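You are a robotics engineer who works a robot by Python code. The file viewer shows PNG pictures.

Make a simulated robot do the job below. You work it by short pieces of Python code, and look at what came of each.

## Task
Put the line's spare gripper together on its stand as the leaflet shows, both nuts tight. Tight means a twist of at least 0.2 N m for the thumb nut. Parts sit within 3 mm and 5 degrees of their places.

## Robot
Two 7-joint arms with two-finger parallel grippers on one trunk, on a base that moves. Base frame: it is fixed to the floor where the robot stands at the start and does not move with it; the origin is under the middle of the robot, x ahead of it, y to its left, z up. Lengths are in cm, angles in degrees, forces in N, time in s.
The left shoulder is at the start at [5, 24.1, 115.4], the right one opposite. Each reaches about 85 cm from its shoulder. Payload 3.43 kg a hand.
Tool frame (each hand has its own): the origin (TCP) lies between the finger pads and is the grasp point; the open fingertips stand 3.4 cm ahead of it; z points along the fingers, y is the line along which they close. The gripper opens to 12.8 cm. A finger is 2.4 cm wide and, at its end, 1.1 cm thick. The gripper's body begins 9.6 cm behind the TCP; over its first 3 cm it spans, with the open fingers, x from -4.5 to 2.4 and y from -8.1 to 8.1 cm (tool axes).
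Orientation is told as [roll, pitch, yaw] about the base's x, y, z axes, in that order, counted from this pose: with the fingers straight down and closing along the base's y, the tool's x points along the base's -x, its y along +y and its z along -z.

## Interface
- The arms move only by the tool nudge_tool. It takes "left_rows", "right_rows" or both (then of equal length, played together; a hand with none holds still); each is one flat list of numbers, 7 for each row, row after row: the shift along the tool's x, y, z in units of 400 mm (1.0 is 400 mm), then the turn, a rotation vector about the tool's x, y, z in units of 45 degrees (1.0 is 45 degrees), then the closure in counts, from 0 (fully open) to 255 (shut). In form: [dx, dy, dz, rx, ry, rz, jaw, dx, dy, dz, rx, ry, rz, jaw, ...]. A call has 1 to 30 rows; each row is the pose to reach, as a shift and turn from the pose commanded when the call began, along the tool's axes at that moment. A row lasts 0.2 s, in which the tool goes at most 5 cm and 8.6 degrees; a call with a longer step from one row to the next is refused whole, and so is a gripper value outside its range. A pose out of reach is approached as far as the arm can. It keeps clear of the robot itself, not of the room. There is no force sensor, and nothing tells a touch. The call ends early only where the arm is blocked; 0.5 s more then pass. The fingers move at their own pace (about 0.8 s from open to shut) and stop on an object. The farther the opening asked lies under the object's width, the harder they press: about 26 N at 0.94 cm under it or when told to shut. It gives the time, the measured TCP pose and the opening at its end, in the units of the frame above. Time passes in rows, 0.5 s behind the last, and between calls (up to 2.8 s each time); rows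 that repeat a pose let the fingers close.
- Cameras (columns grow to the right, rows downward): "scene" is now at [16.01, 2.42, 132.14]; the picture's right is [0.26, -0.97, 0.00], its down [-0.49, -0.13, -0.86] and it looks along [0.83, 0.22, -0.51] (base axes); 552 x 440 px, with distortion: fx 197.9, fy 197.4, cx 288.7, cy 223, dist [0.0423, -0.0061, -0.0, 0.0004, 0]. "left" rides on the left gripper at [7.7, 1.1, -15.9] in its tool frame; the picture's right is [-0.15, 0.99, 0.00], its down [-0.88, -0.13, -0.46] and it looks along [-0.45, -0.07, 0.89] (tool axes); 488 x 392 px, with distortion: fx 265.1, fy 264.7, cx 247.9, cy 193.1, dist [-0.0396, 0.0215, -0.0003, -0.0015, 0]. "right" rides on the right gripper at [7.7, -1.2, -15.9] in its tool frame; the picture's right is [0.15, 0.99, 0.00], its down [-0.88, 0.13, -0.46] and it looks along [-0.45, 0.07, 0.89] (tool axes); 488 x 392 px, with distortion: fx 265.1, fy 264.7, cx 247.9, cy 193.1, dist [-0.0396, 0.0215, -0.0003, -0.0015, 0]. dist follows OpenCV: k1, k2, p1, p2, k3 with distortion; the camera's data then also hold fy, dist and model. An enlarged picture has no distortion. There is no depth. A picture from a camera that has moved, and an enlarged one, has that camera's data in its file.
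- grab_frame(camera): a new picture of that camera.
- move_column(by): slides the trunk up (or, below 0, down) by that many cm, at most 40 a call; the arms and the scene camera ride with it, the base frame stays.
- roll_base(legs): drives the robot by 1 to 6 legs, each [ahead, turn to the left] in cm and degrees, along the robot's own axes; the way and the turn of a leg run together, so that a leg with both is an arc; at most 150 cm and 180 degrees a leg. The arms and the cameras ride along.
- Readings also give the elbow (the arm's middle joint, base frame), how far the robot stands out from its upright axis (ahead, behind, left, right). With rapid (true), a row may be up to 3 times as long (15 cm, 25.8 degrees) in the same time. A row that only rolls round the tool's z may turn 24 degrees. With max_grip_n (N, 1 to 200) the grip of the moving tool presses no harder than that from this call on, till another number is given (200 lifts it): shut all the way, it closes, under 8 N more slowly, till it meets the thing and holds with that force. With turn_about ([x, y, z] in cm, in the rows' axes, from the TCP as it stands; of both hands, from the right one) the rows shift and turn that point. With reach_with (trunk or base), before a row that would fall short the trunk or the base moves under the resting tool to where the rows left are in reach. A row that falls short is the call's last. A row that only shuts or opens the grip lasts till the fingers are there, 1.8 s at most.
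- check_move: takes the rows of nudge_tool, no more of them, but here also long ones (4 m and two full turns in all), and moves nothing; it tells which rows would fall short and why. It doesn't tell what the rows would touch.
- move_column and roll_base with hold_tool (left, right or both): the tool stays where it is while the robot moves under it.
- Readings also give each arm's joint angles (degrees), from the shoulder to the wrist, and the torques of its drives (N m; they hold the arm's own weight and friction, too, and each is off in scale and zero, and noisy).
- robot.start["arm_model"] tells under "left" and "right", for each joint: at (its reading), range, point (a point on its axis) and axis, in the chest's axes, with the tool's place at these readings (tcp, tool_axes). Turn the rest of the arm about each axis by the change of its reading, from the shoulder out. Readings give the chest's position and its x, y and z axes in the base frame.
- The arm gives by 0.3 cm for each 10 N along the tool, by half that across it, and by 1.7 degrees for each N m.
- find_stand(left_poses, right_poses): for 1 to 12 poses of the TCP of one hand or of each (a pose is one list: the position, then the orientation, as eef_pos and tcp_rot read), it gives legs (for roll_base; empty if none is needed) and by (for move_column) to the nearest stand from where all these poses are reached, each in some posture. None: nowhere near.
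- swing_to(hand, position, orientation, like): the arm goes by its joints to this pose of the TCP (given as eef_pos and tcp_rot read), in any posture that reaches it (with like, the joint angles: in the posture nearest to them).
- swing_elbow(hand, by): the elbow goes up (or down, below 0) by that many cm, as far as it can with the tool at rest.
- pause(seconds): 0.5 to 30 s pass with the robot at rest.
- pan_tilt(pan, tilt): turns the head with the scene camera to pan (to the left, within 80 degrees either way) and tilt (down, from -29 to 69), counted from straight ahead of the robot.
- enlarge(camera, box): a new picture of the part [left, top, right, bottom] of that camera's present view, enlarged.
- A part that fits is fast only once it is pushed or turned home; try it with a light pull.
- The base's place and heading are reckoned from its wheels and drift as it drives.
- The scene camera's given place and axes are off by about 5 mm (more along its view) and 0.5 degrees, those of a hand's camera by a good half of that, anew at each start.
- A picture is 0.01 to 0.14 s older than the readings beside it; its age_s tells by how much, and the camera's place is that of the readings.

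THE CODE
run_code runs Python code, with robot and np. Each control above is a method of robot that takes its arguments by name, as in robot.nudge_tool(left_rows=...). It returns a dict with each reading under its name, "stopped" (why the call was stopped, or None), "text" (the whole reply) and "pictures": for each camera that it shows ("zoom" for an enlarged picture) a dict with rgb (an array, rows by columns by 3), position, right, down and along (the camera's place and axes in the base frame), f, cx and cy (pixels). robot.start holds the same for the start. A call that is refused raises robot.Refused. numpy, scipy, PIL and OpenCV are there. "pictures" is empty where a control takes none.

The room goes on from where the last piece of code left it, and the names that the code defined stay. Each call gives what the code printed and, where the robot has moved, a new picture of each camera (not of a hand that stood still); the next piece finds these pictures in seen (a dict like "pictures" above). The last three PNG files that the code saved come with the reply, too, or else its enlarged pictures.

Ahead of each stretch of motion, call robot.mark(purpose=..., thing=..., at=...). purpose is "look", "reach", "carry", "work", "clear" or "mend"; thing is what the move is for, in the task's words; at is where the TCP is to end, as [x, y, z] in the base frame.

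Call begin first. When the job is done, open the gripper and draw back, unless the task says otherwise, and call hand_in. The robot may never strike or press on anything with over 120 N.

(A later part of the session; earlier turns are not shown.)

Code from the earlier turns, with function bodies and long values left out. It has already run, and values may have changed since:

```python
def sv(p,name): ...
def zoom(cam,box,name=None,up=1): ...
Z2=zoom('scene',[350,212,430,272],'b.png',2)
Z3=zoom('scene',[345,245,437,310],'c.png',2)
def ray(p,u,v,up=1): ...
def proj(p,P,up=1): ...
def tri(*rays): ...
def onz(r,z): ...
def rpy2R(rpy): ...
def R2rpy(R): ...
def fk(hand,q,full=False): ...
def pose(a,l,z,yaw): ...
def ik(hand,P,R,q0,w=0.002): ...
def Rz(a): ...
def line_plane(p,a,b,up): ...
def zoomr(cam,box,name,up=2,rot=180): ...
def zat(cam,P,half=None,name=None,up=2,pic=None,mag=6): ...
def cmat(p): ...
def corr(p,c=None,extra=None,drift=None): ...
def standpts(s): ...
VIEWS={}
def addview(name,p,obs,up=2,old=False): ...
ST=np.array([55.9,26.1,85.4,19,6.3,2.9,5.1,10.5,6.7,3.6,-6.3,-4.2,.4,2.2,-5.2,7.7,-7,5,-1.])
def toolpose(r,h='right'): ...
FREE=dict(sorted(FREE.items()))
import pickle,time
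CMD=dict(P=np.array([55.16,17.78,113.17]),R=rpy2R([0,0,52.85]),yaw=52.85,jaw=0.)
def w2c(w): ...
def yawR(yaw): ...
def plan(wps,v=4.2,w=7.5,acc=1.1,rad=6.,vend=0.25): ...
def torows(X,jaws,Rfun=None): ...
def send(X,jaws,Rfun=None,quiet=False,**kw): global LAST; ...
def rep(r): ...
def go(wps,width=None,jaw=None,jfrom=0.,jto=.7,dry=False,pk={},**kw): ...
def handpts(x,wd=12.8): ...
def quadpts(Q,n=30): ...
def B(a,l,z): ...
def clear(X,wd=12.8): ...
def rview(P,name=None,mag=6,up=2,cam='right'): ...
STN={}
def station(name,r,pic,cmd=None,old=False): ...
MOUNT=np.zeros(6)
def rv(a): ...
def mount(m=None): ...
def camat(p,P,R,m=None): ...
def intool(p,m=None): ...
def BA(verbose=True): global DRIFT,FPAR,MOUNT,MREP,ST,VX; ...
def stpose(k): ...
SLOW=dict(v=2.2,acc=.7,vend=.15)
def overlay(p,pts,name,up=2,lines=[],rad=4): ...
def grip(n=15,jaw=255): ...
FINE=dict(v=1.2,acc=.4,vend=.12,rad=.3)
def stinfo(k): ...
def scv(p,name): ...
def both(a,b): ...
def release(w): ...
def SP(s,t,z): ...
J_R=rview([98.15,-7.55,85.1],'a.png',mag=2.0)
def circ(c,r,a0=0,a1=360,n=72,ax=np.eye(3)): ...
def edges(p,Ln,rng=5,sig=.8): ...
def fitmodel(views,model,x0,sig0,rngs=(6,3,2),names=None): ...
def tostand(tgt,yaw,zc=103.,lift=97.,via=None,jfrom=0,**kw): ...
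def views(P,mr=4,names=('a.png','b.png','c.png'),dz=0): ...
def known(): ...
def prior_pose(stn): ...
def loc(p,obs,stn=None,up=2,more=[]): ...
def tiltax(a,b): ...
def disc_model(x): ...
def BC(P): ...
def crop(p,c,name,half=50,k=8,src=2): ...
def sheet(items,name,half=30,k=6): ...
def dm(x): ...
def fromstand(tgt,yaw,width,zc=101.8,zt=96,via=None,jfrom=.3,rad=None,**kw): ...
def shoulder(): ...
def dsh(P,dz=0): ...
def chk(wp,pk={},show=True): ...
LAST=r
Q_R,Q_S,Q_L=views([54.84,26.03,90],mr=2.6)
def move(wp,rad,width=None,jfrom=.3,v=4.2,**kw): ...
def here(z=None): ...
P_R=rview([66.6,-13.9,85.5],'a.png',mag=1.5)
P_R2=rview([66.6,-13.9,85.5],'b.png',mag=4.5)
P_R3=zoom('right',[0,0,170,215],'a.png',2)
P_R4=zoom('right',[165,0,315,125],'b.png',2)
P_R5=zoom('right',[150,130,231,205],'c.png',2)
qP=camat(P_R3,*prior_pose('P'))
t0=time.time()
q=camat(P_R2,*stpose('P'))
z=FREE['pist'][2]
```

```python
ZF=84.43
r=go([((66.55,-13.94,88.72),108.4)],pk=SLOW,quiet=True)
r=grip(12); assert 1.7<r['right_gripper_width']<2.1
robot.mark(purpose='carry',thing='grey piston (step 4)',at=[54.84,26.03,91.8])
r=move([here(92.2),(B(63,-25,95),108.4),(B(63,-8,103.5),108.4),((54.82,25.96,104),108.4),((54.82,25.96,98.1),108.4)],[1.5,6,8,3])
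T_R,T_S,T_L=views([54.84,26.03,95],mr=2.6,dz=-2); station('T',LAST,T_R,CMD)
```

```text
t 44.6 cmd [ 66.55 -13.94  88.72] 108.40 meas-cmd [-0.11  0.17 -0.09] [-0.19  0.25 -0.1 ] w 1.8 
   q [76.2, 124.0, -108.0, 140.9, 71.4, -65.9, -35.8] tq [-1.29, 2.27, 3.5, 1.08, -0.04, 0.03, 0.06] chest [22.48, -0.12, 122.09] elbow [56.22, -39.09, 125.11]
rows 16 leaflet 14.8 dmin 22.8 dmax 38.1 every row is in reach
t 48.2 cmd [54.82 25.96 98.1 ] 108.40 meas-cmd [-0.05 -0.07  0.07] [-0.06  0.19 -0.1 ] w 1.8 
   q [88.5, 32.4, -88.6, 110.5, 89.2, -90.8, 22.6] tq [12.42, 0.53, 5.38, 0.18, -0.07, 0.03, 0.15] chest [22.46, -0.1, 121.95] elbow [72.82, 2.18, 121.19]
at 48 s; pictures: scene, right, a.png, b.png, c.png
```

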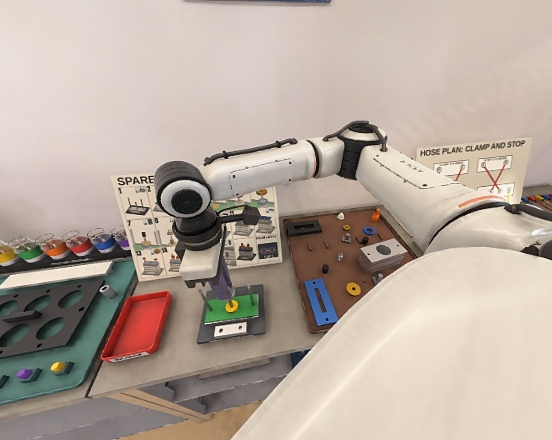

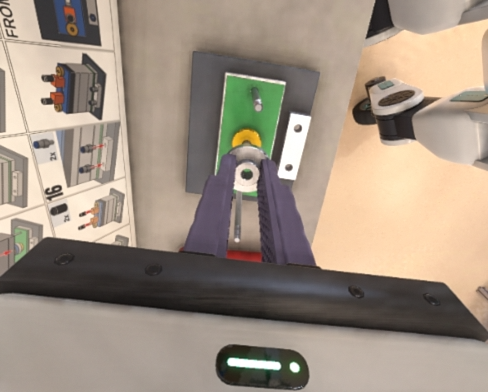

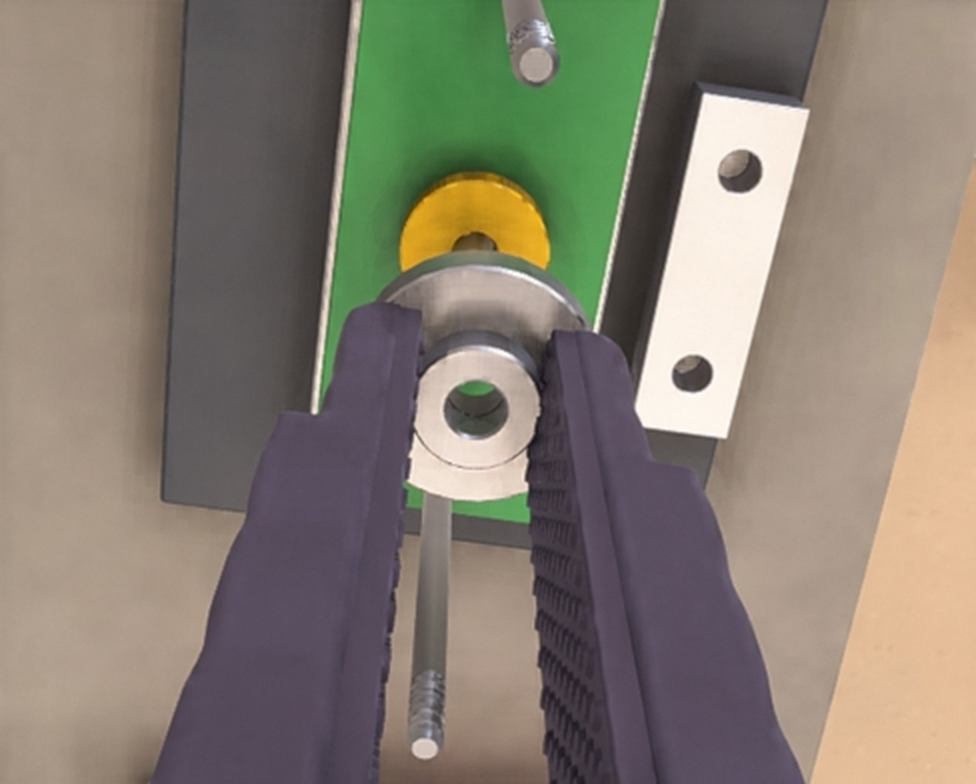

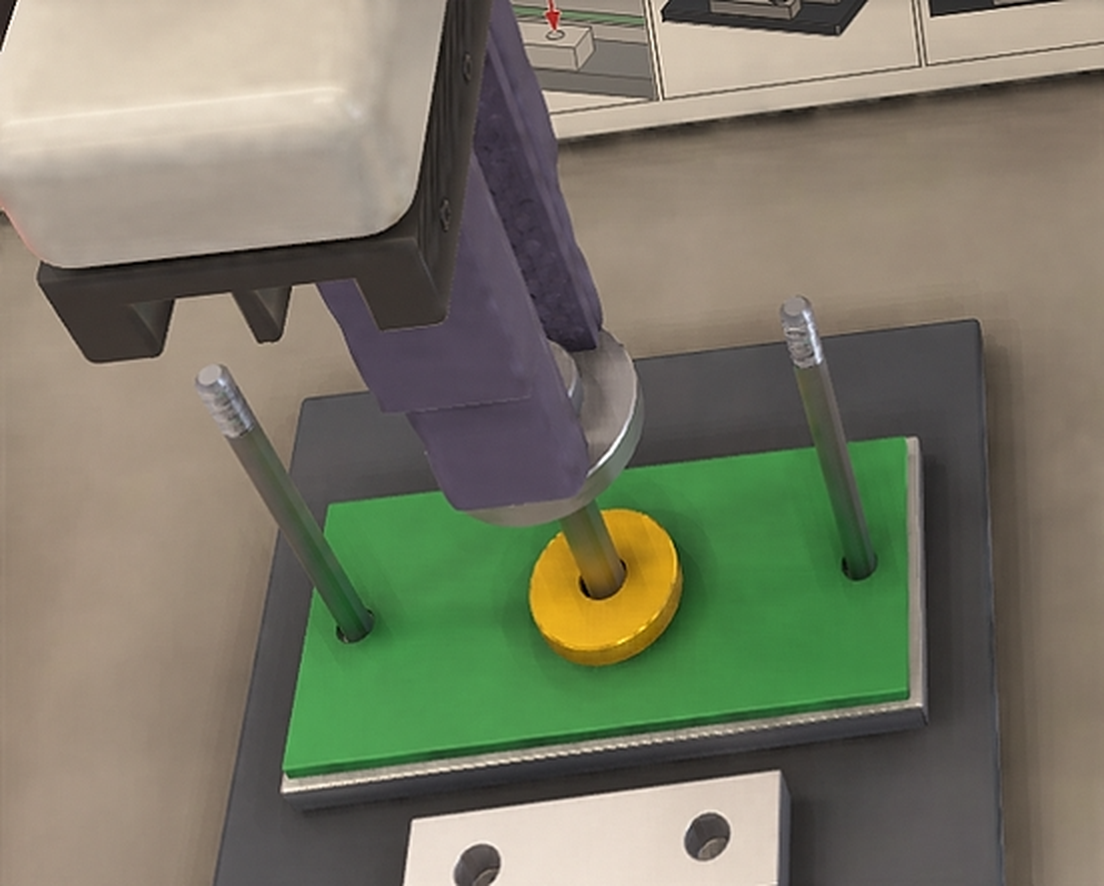

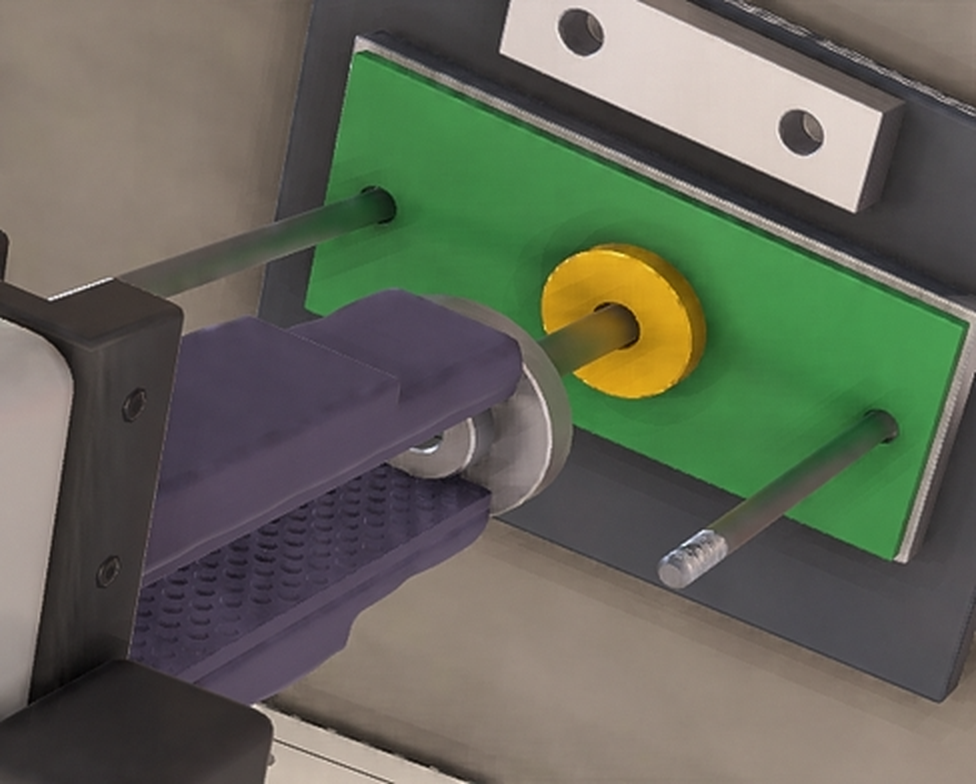

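```python
qR=loc(T_R,{'rodR':(536,65),'rodL':(425,747),'blkFR':(809,109),'blkBR':(702,93),'holeR':(740,171),'holeL':(692,373),'blkFL':(726,438)},'T')
qS=loc(T_S,{'rodL':(210,375),'rodR':(794,305),'plFL':(281,793),'plBR':(918,437),'plFR':(922,706),'blkBL':(412,820),'blkBR':(780,771),'holeR':(707,836)})
qL=loc(T_L,{'rodL':(673,572),'blkBL':(856,212),'blkFL':(884,114),'holeL':(801,132),'blkBR':(499,53),'holeR':(580,31),'plFR':(356,37)})
def pm(x):
    A=tiltax(x[3],x[4]); c=x[:3]; f=c-A[:,2]*.82; b=c-A[:,2]*1.55
    return [[circ(c,.48,n=30,ax=A),circ(c,.95,60,150,n=12,ax=A),circ(f,1.93,80,135,n=12,ax=A),circ(b,1.93,-115,-25,n=20,ax=A)],[circ(f,1.93,-80,-10,n=20,ax=A),circ(b,1.93,-190,-80,n=30,ax=A)],[circ(c,.95,70,130,n=12,ax=A),circ(f,1.93,90,150,n=16,ax=A),circ(b,1.93,100,200,n=25,ax=A)]]
P,R=stpose('T'); c0=onz(ray(qR,476,409,2),P[2]-2.7); print(c0)
x=fitmodel([qR,qS,qL],pm,[*c0,0,0],[1,1,1,2,2],rngs=(4,3,2),names=['a.png',None,'c.png'])
mid=standpts(ST)['mid']; bot=x[:3]-tiltax(x[3],x[4])[:,2]*1.6
print('top',x[:3]-mid,'bottom',bot-mid,'in tool',R.T@(x[:3]-P))
```

```text
right loc [-0.01  0.03  0.    0.03  0.05 -0.01] res [-0.2 -0.2  0.1  0.  -0.1  0.3  0.5  0.1 -0.1  0.1  0.1  0.1 -0.2 -0.2]
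T true [54.8  26.04 98.17] true-cmd [-0.02  0.08  0.07] [-0.01  0.25 -0.07]
scene loc [ 0.02  0.05 -0.04  0.1  -0.01  0.03] res [-0.5  0.2  0.3  0.7 -0.4 -0.8 -0.1  0.4  0.4 -0.3 -0.1  0.1  0.2 -0.5  0.3  0.1]
left loc [-0.04  0.06  0.03 -0.03  0.09  0.12] res [-0.3  0.7 -0.4 -0.  -0.7 -0.5  0.1 -0.   0.3 -0.5  0.6  0.5  0.4 -0.1]
[54.8  26.04 95.47]
fit [54.79 26.05 95.4  -2.23  0.82] med px 0.39 n 161
top [-0.06  0.02  2.33] bottom [-0.08 -0.04  0.73] in tool [-0.01 -0.01  2.77]
at 48 s; pictures: a.png, c.png
```

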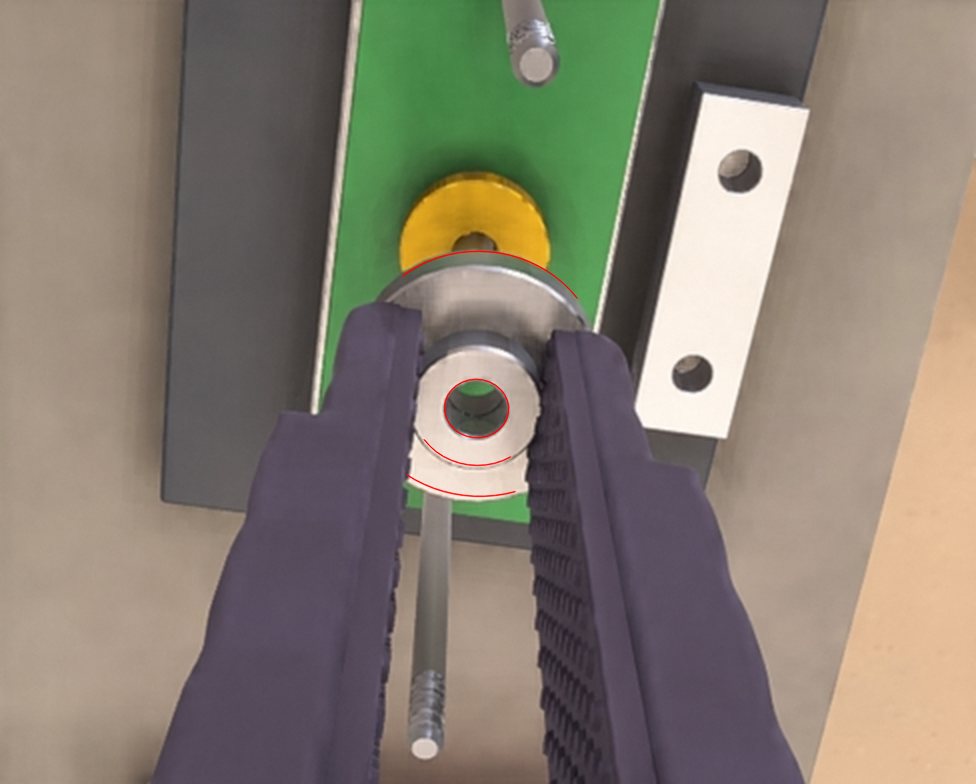

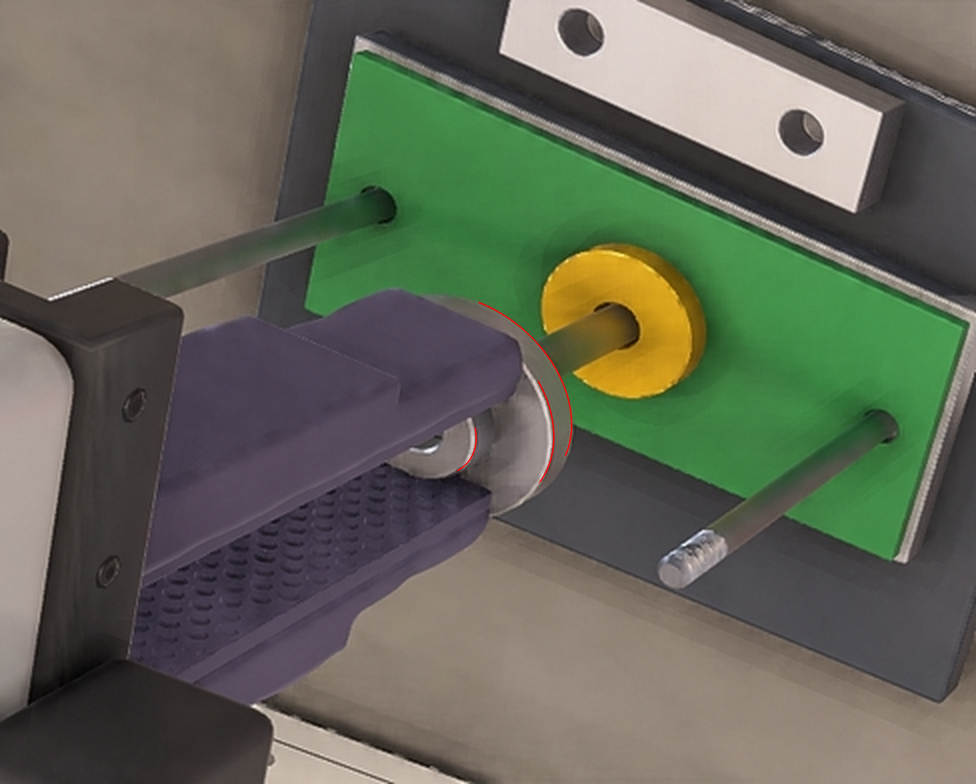

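```python
def lag(): return LAST['right_eef_pos'][2]-CMD['P'][2]
r=go([((54.87,25.96,97.7),108.4),((54.87,25.96,96.0),108.4)],pk=FINE); assert lag()<.35
r=go([((54.86,25.95,91.8),108.4)],pk=dict(v=1.5,acc=.4,vend=.12))
U_R,U_S,U_L=views([54.84,26.03,89],mr=2.6,names=('a.png',None,'c.png')); station('U',LAST,U_R,CMD)
```

```text
t 49.5 cmd [54.87 25.96 96.  ] 108.40 meas-cmd [0.03 0.14 0.04] [-0.16  0.16 -0.1 ] w 1.8 
   q [86.2, 32.4, -90.1, 110.3, 86.5, -89.0, 22.3] tq [12.54, 0.21, 5.28, 0.44, -0.04, -0.01, 0.1] chest [22.46, -0.1, 121.95] elbow [73.05, 1.89, 120.42]
t 51.0 cmd [54.86 25.95 91.8 ] 108.40 meas-cmd [-0.13  0.19  0.18] [-0.06  0.19 -0.1 ] w 1.8 
   q [83.1, 32.0, -93.8, 109.2, 82.2, -84.8, 22.2] tq [11.21, 0.04, 4.52, 0.39, -0.1, 0.14, 0.04] chest [22.43, -0.14, 121.9] elbow [72.84, 2.28, 118.41]
at 51 s; pictures: scene, right, a.png, c.png
```

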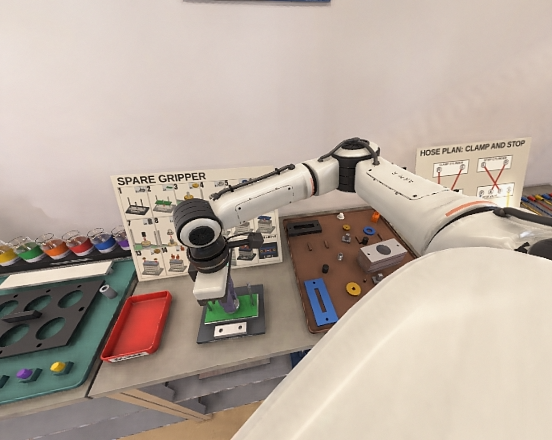

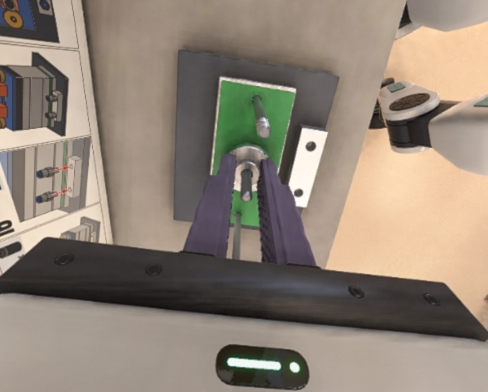

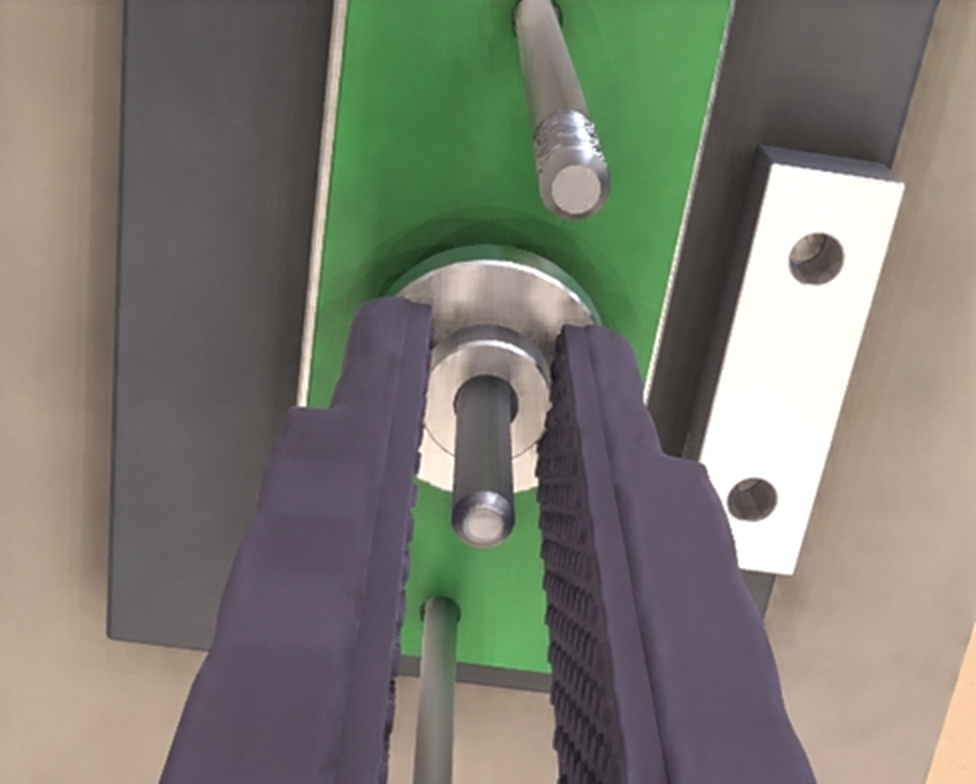

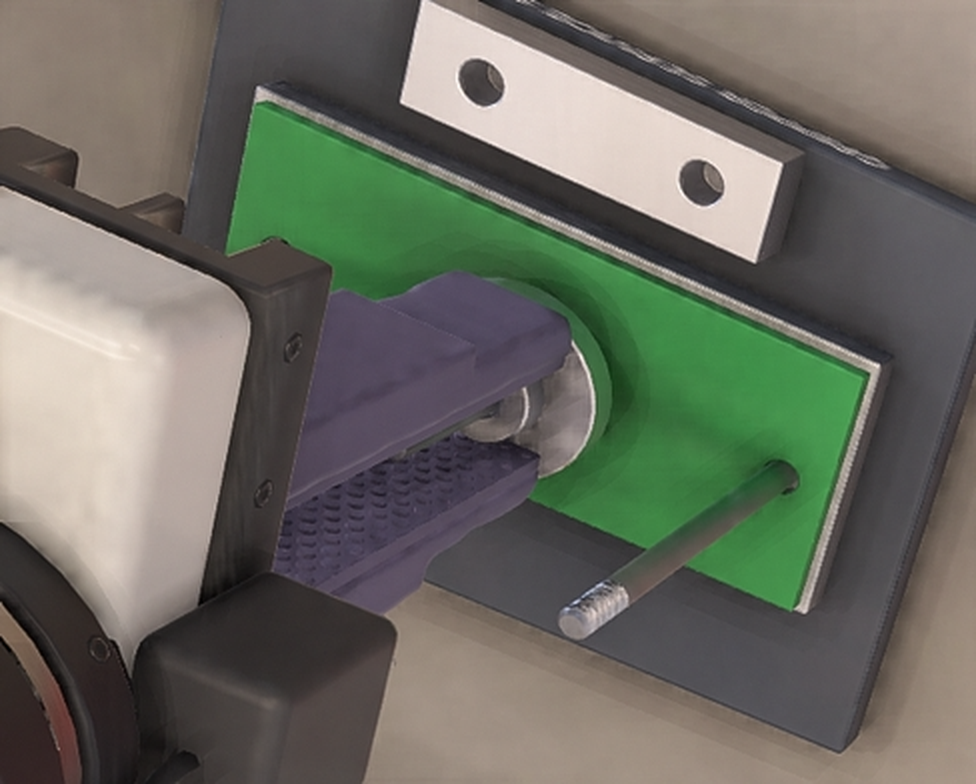

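```python
qJ=camat(J_R,*stpose('J'))
for k,uv in {'railA1':(927,229),'railA2':(917,264),'railB1':(833,570),'railB2':(824,594)}.items(): print(k,BC(onz(ray(qJ,*uv,2),ZF)))
robot.mark(purpose='clear',thing='grey piston (step 4)',at=[54.8,26,101])
r=release(2.8)
robot.mark(purpose='reach',thing='blue ring (step 5)',at=[92.08,-11.57,87.9])
r=move([here(102.5),(B(67,-15,101.5),108.4),((92.17,-11.63,97),108.4),((92.17,-11.63,91.3),108.4)],[4,14,4],width=5.0)
V_R=rview([92.08,-11.57,85.2],'a.png',mag=1.6); station('V',LAST,V_R,CMD)
V_R2=rview([92.08,-11.57,85.2],None,mag=4.5)
V_S=rview([54.84,26.03,89],'b.png',cam='scene',mag=6)
q=camat(V_R2,*prior_pose('V'))
x=fitmodel([q],lambda x:[[circ([x[0],x[1],85.2],x[2],n=60),circ([x[0],x[1],85.2],x[3],n=40)]],[92.08,-11.57,1.93,1.0],[1,1,1,1],rngs=(8,4,2),names=['c.png']); print(prior_pose('V')[0])
```

```text
railA1 [ 81.33 -43.85  84.43]
railA2 [ 81.3  -43.09  84.43]
railB1 [ 80.95 -35.4   84.43]
railB2 [ 80.98 -34.68  84.43]
rows 20 leaflet 6.5 dmin 30.6 dmax 48.0 every row is in reach
t 56.4 cmd [ 92.17 -11.63  91.3 ] 108.40 meas-cmd [ 0.02  0.14 -0.04] [-0.03  0.09 -0.  ] w 5.02 
   q [75.2, 94.2, -89.4, 83.8, 92.7, -76.2, -66.3] tq [5.01, 3.11, 5.01, -0.16, -0.09, 0.03, 0.16] chest [22.46, -0.02, 121.76] elbow [69.41, -29.54, 122.13]
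fit [ 92.15 -11.56   1.96   1.04] med px 0.12 n 94
[ 92.2  -11.47  91.28]
at 56 s; pictures: scene, right, a.png, b.png, c.png
```

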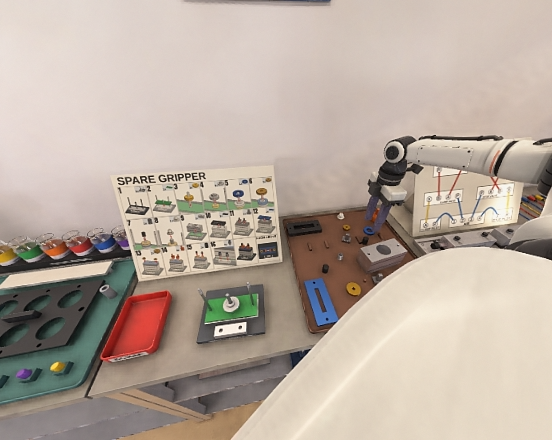

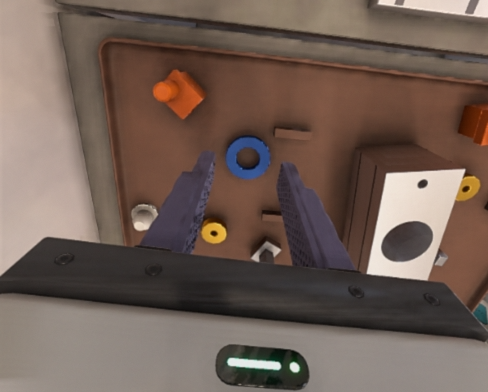

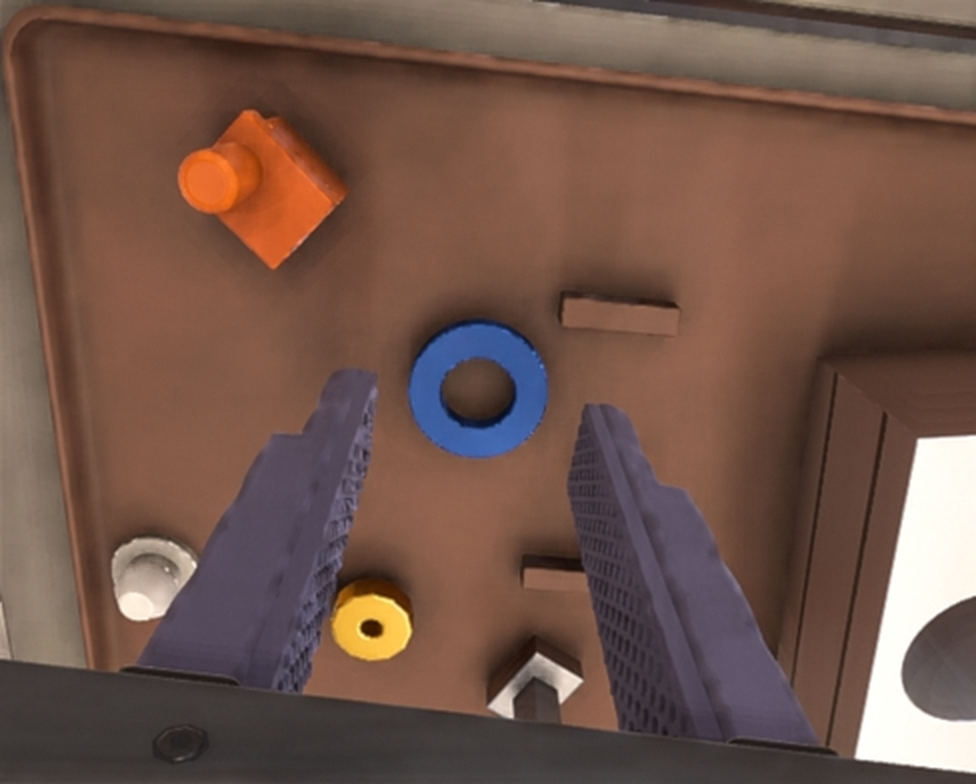

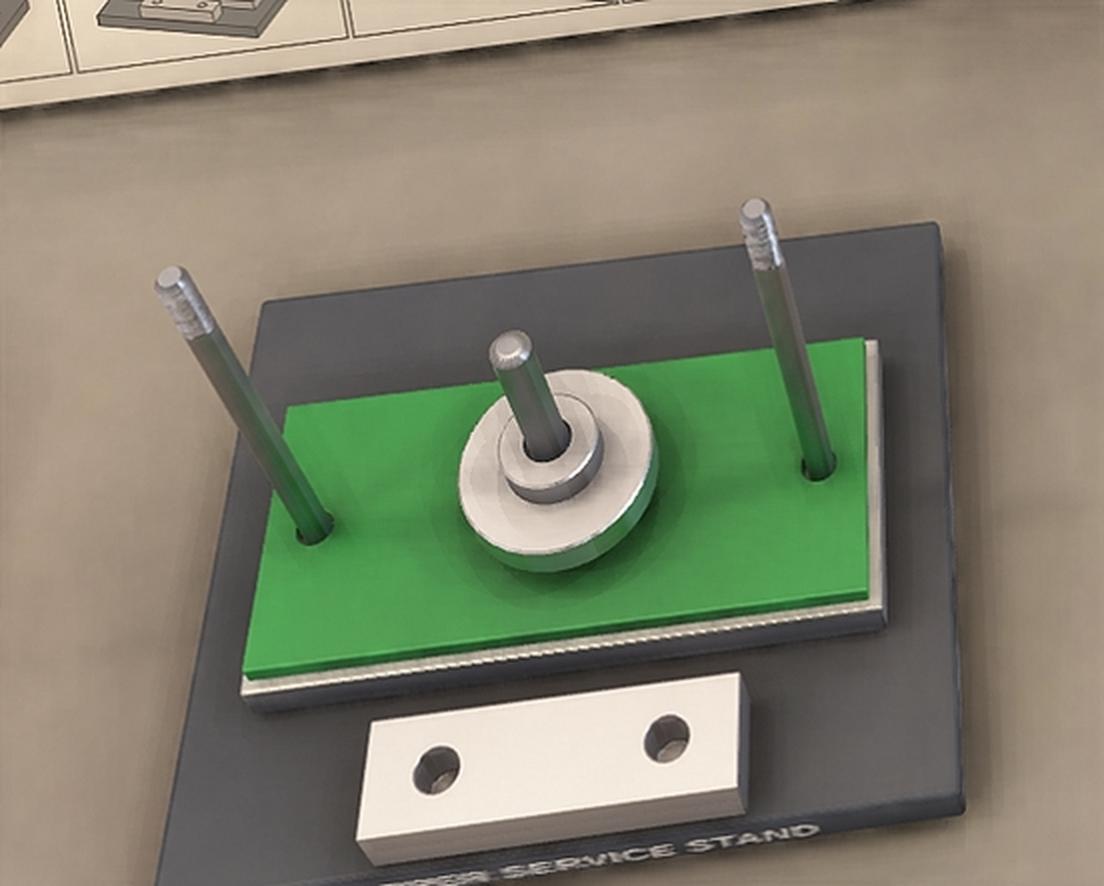

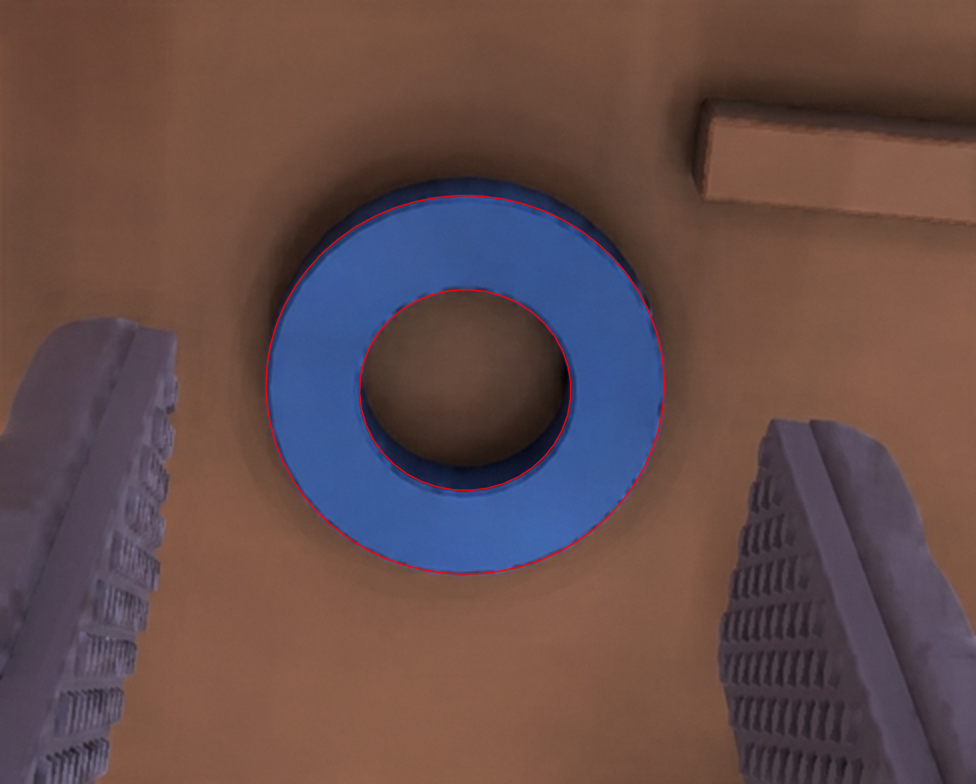

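```python
V_f1=rview(FREE['fing1']-[0,0,2],None,mag=5); V_cone=rview(FREE['cone'],None,mag=6); V_nut=rview(FREE['nut1'],None,mag=6); V_f2=rview([75.7,-22.9,87],None,mag=5)
r=go([((92.12,-11.71,87.95),108.4)],pk=SLOW,quiet=True)
r=grip(12); assert 3.6<r['right_gripper_width']<4.1
robot.mark(purpose='carry',thing='blue ring (step 5)',at=[54.84,26.03,91.8])
r=move([here(97),(B(67,-14,103),108.4),((54.85,25.95,103),108.4),((54.85,25.95,93.2),108.4)],[6,14,3])
W_R,W_S,W_L=views([54.84,26.03,90.5],mr=2.6,dz=0); station('W',LAST,W_R,CMD)
```

```text
t 58.9 cmd [ 92.12 -11.71  87.95] 108.40 meas-cmd [ 0.    0.14 -0.11] [-0.03  0.09 -0.  ] w 3.77 
   q [71.9, 92.6, -92.2, 82.2, 93.8, -70.1, -66.7] tq [5.41, 3.39, 5.15, -0.42, 0.03, -0.04, 0.14] chest [22.46, -0.02, 121.76] elbow [70.02, -28.66, 121.46]
rows 20 leaflet 5.5 dmin 31.1 dmax 48.4 every row is in reach
t 63.3 cmd [54.85 25.95 93.2 ] 108.40 meas-cmd [0.07 0.09 0.06] [0. 0. 0.] w 3.77 
   q [79.3, 32.1, -87.0, 109.8, 80.5, -90.4, 21.8] tq [12.41, 0.44, 5.17, 0.99, 0.03, 0.0, 0.15] chest [22.46, -0.02, 121.76] elbow [72.67, 1.72, 116.93]
at 63 s; pictures: scene, right, a.png, b.png, c.png
```

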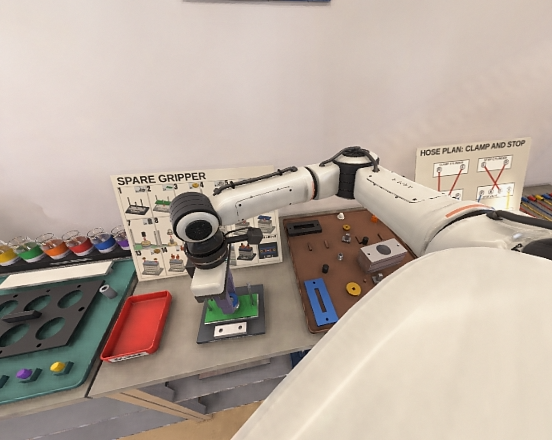

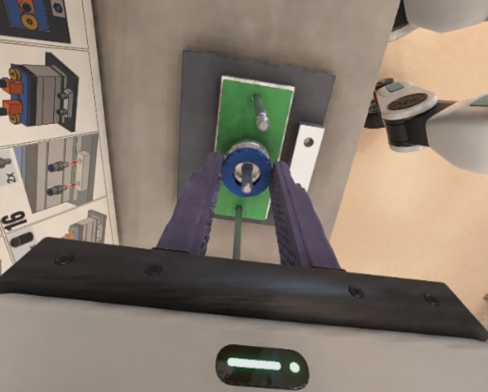

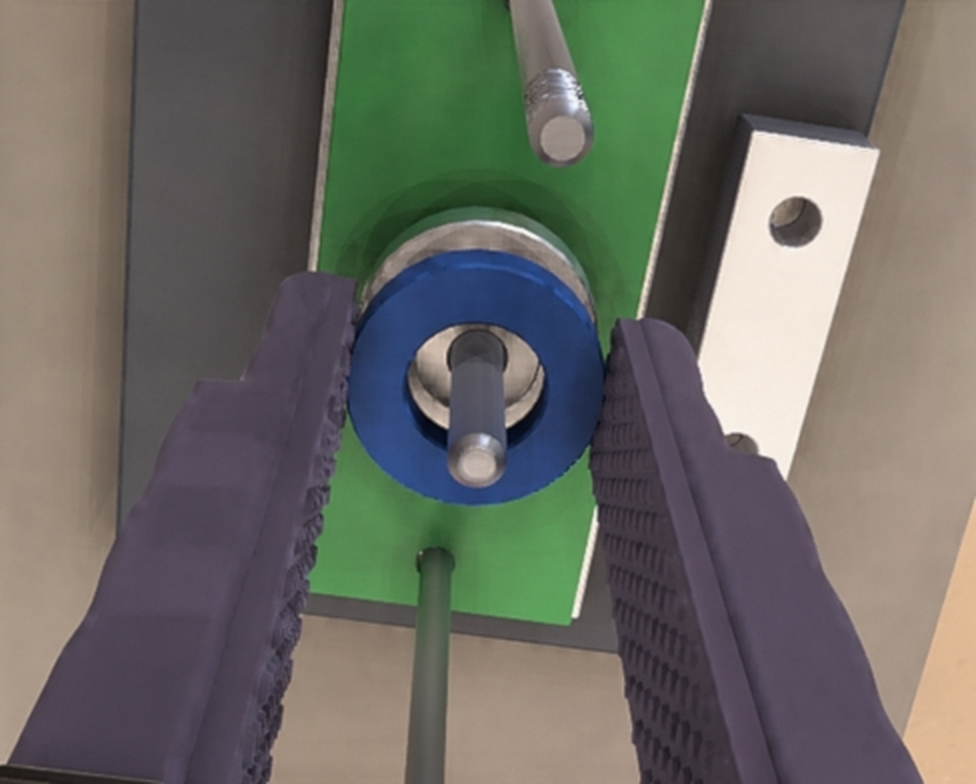

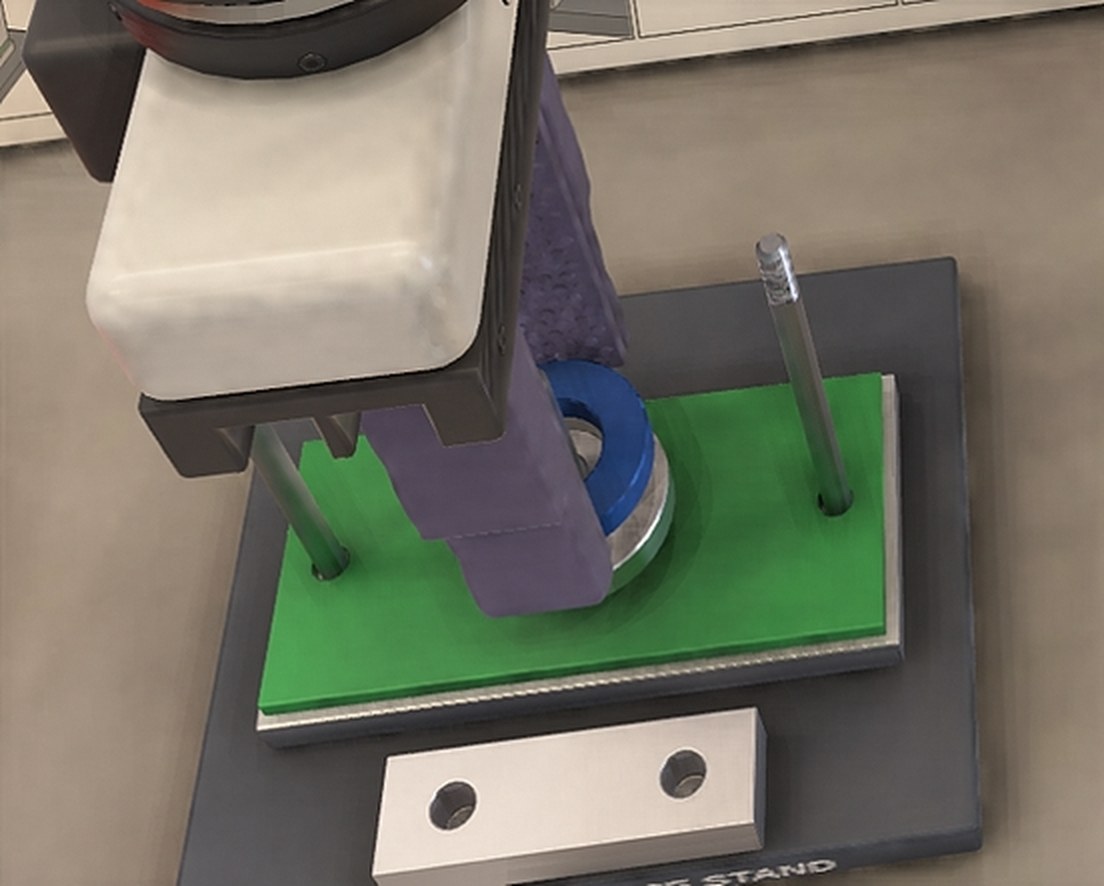

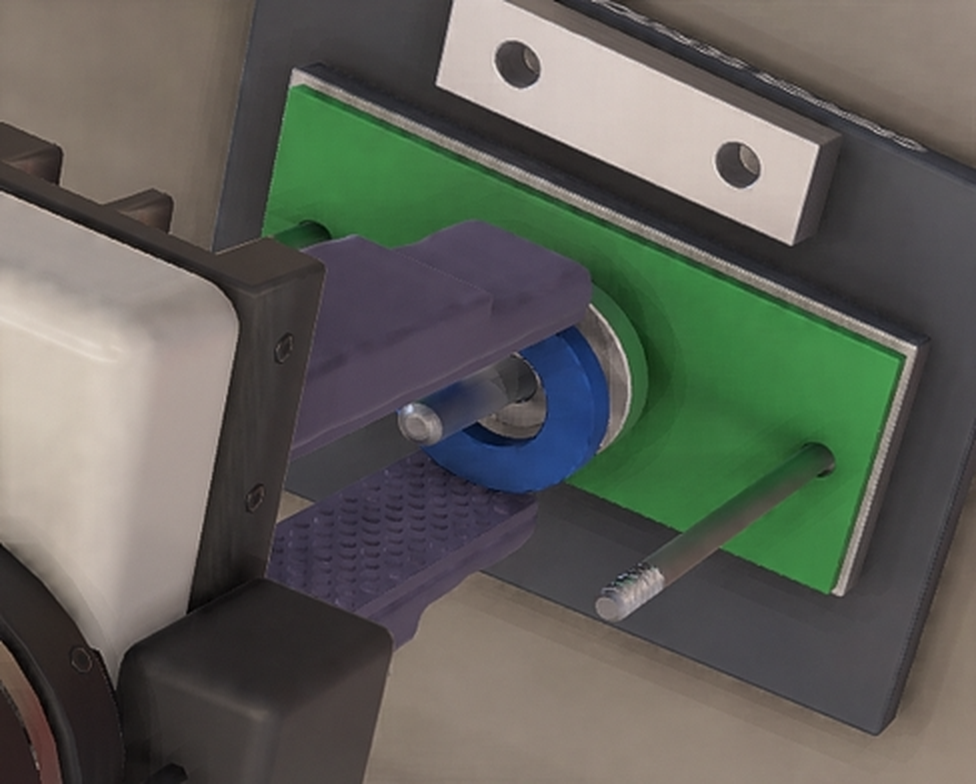

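```python
qR=loc(W_R,{'rodR':(562,139),'mid':(477,464),'blkFR':(879,150),'blkBR':(752,129),'holeR':(796,221)},'W')
qS=loc(W_S,{'rodR':(770,243),'plFL':(256,731),'plBR':(894,375),'plFR':(899,643),'blkBL':(386,757),'blkBR':(756,708),'holeR':(682,773),'holeL':(452,806),'blkFR':(753,826)})
qL=loc(W_L,{'rodL':(608,607),'mid':(417,425),'blkBL':(793,246),'blkFL':(821,147),'holeL':(738,165),'blkBR':(436,86),'holeR':(517,64),'plFR':(292,70)})
def rm(x):
    A=tiltax(x[3],x[4]); c=x[:3]; f=x[5:8]; b=c-A[:,2]*.62
    return [[circ(c,1.04,-130,-10,n=20,ax=A),circ(c,1.95,30,190,n=25,ax=A),circ(b,1.95,-120,-20,n=20,ax=A),circ(f,1.93,-120,-25,n=20)],
            [circ(c,1.95,-60,20,n=20,ax=A),circ(c,1.04,-90,0,n=12,ax=A),circ(f,1.93,-130,-70,n=14)],
            [circ(c,1.95,0,100,n=20,ax=A),circ(c,1.04,60,160,n=16,ax=A),circ(b,1.95,100,170,n=16,ax=A),circ(f,1.93,100,170,n=16)]]
P,R=stpose('W'); c0=onz(ray(qR,475,388,2),P[2]-2.85); print(c0)
x=fitmodel([qR,qS,qL],rm,[*c0,0,0,54.84,26.03,88.3],[1,1,1,2,2,.1,.1,.1],rngs=(4,3,2),names=['a.png',None,'c.png'])
print('ring-piston',x[:3]-x[5:8],'in tool',R.T@(x[:3]-P))
```

```text
right loc [-0.05  0.02 -0.    0.04  0.09 -0.05] res [-0.1 -0.2 -0.  -0.3  0.2 -0.1  0.5  0.7 -0.3  0.2]
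W true [54.84 26.04 93.22] true-cmd [-0.01  0.09  0.02] [ 0.09  0.05 -0.  ]
scene loc [ 0.    0.04  0.07  0.04 -0.03  0.03] res [ 0.   0.3 -0.5 -0.9 -0.2  0.1 -0.2  0.1  0.3  0.5 -0.  -0.   0.5  0.7  0.1  0.1  0.1 -1.8]
left loc [-0.03  0.03  0.1   0.02  0.08  0.05] res [-0.2  0.2  0.4  0.3 -0.6 -0.2 -0.7 -0.2  0.   0.2  0.  -0.6  0.4  0.5  0.5 -0.3]
[54.84 26.11 90.37]
fit [54.83 26.12 90.35  1.25  0.43 54.86 26.03 88.4 ] med px 0.31 n 182
ring-piston [-0.02  0.09  1.96] in tool [-0.07 -0.02  2.86]
at 63 s; pictures: a.png, c.png
```

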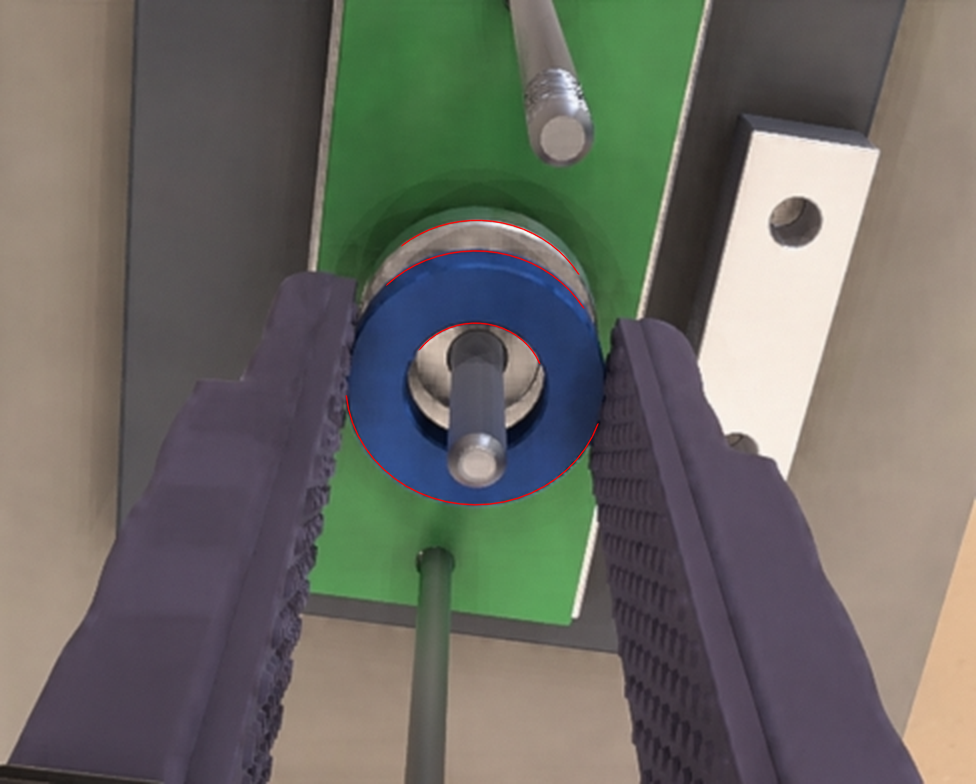

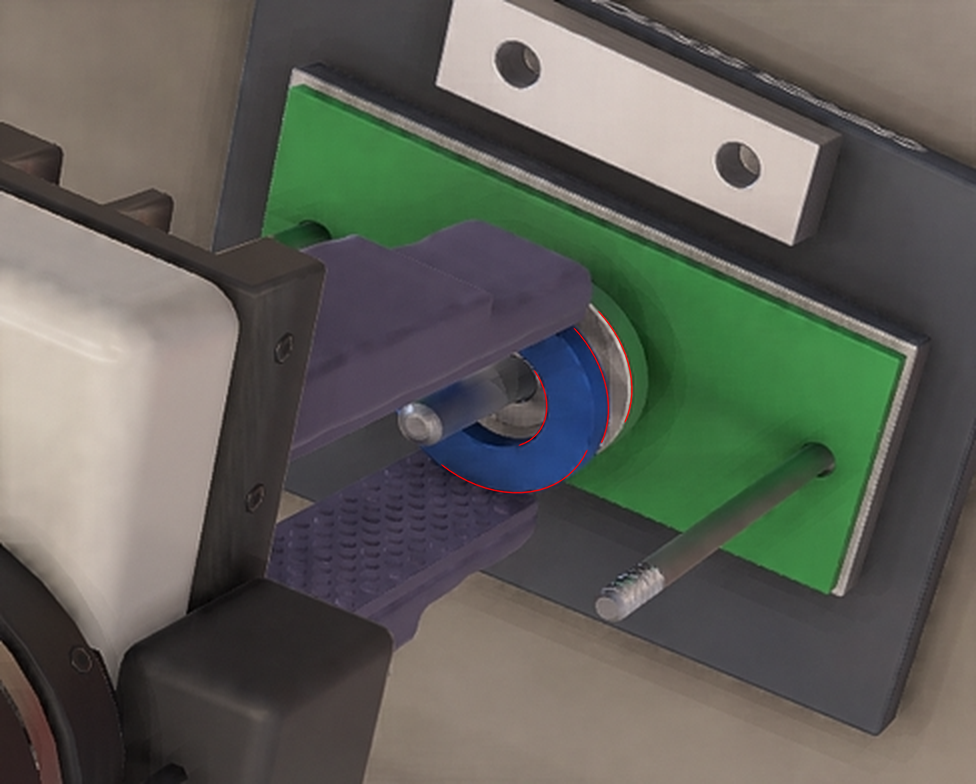

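```python
r=go([((54.87,25.87,93.0),108.4),((54.87,25.87,91.85),108.4)],pk=dict(v=.7,acc=.3,vend=.1,rad=.15))
X_R,X_S,X_L=views([54.84,26.03,89.5],mr=3.5,names=('a.png',None,'c.png')); station('X',LAST,X_R,CMD)
```

```text
t 64.3 cmd [54.87 25.87 91.85] 108.40 meas-cmd [-0.06  0.14  0.26] [ 0.09  0.03 -0.  ] w 3.77 
   q [78.1, 32.1, -87.8, 109.5, 79.1, -89.4, 21.5] tq [9.68, -0.25, 3.51, 0.43, -0.31, 0.16, 0.1] chest [22.42, -0.07, 121.78] elbow [72.45, 1.55, 116.36]
at 64 s; pictures: scene, right, a.png, c.png
```

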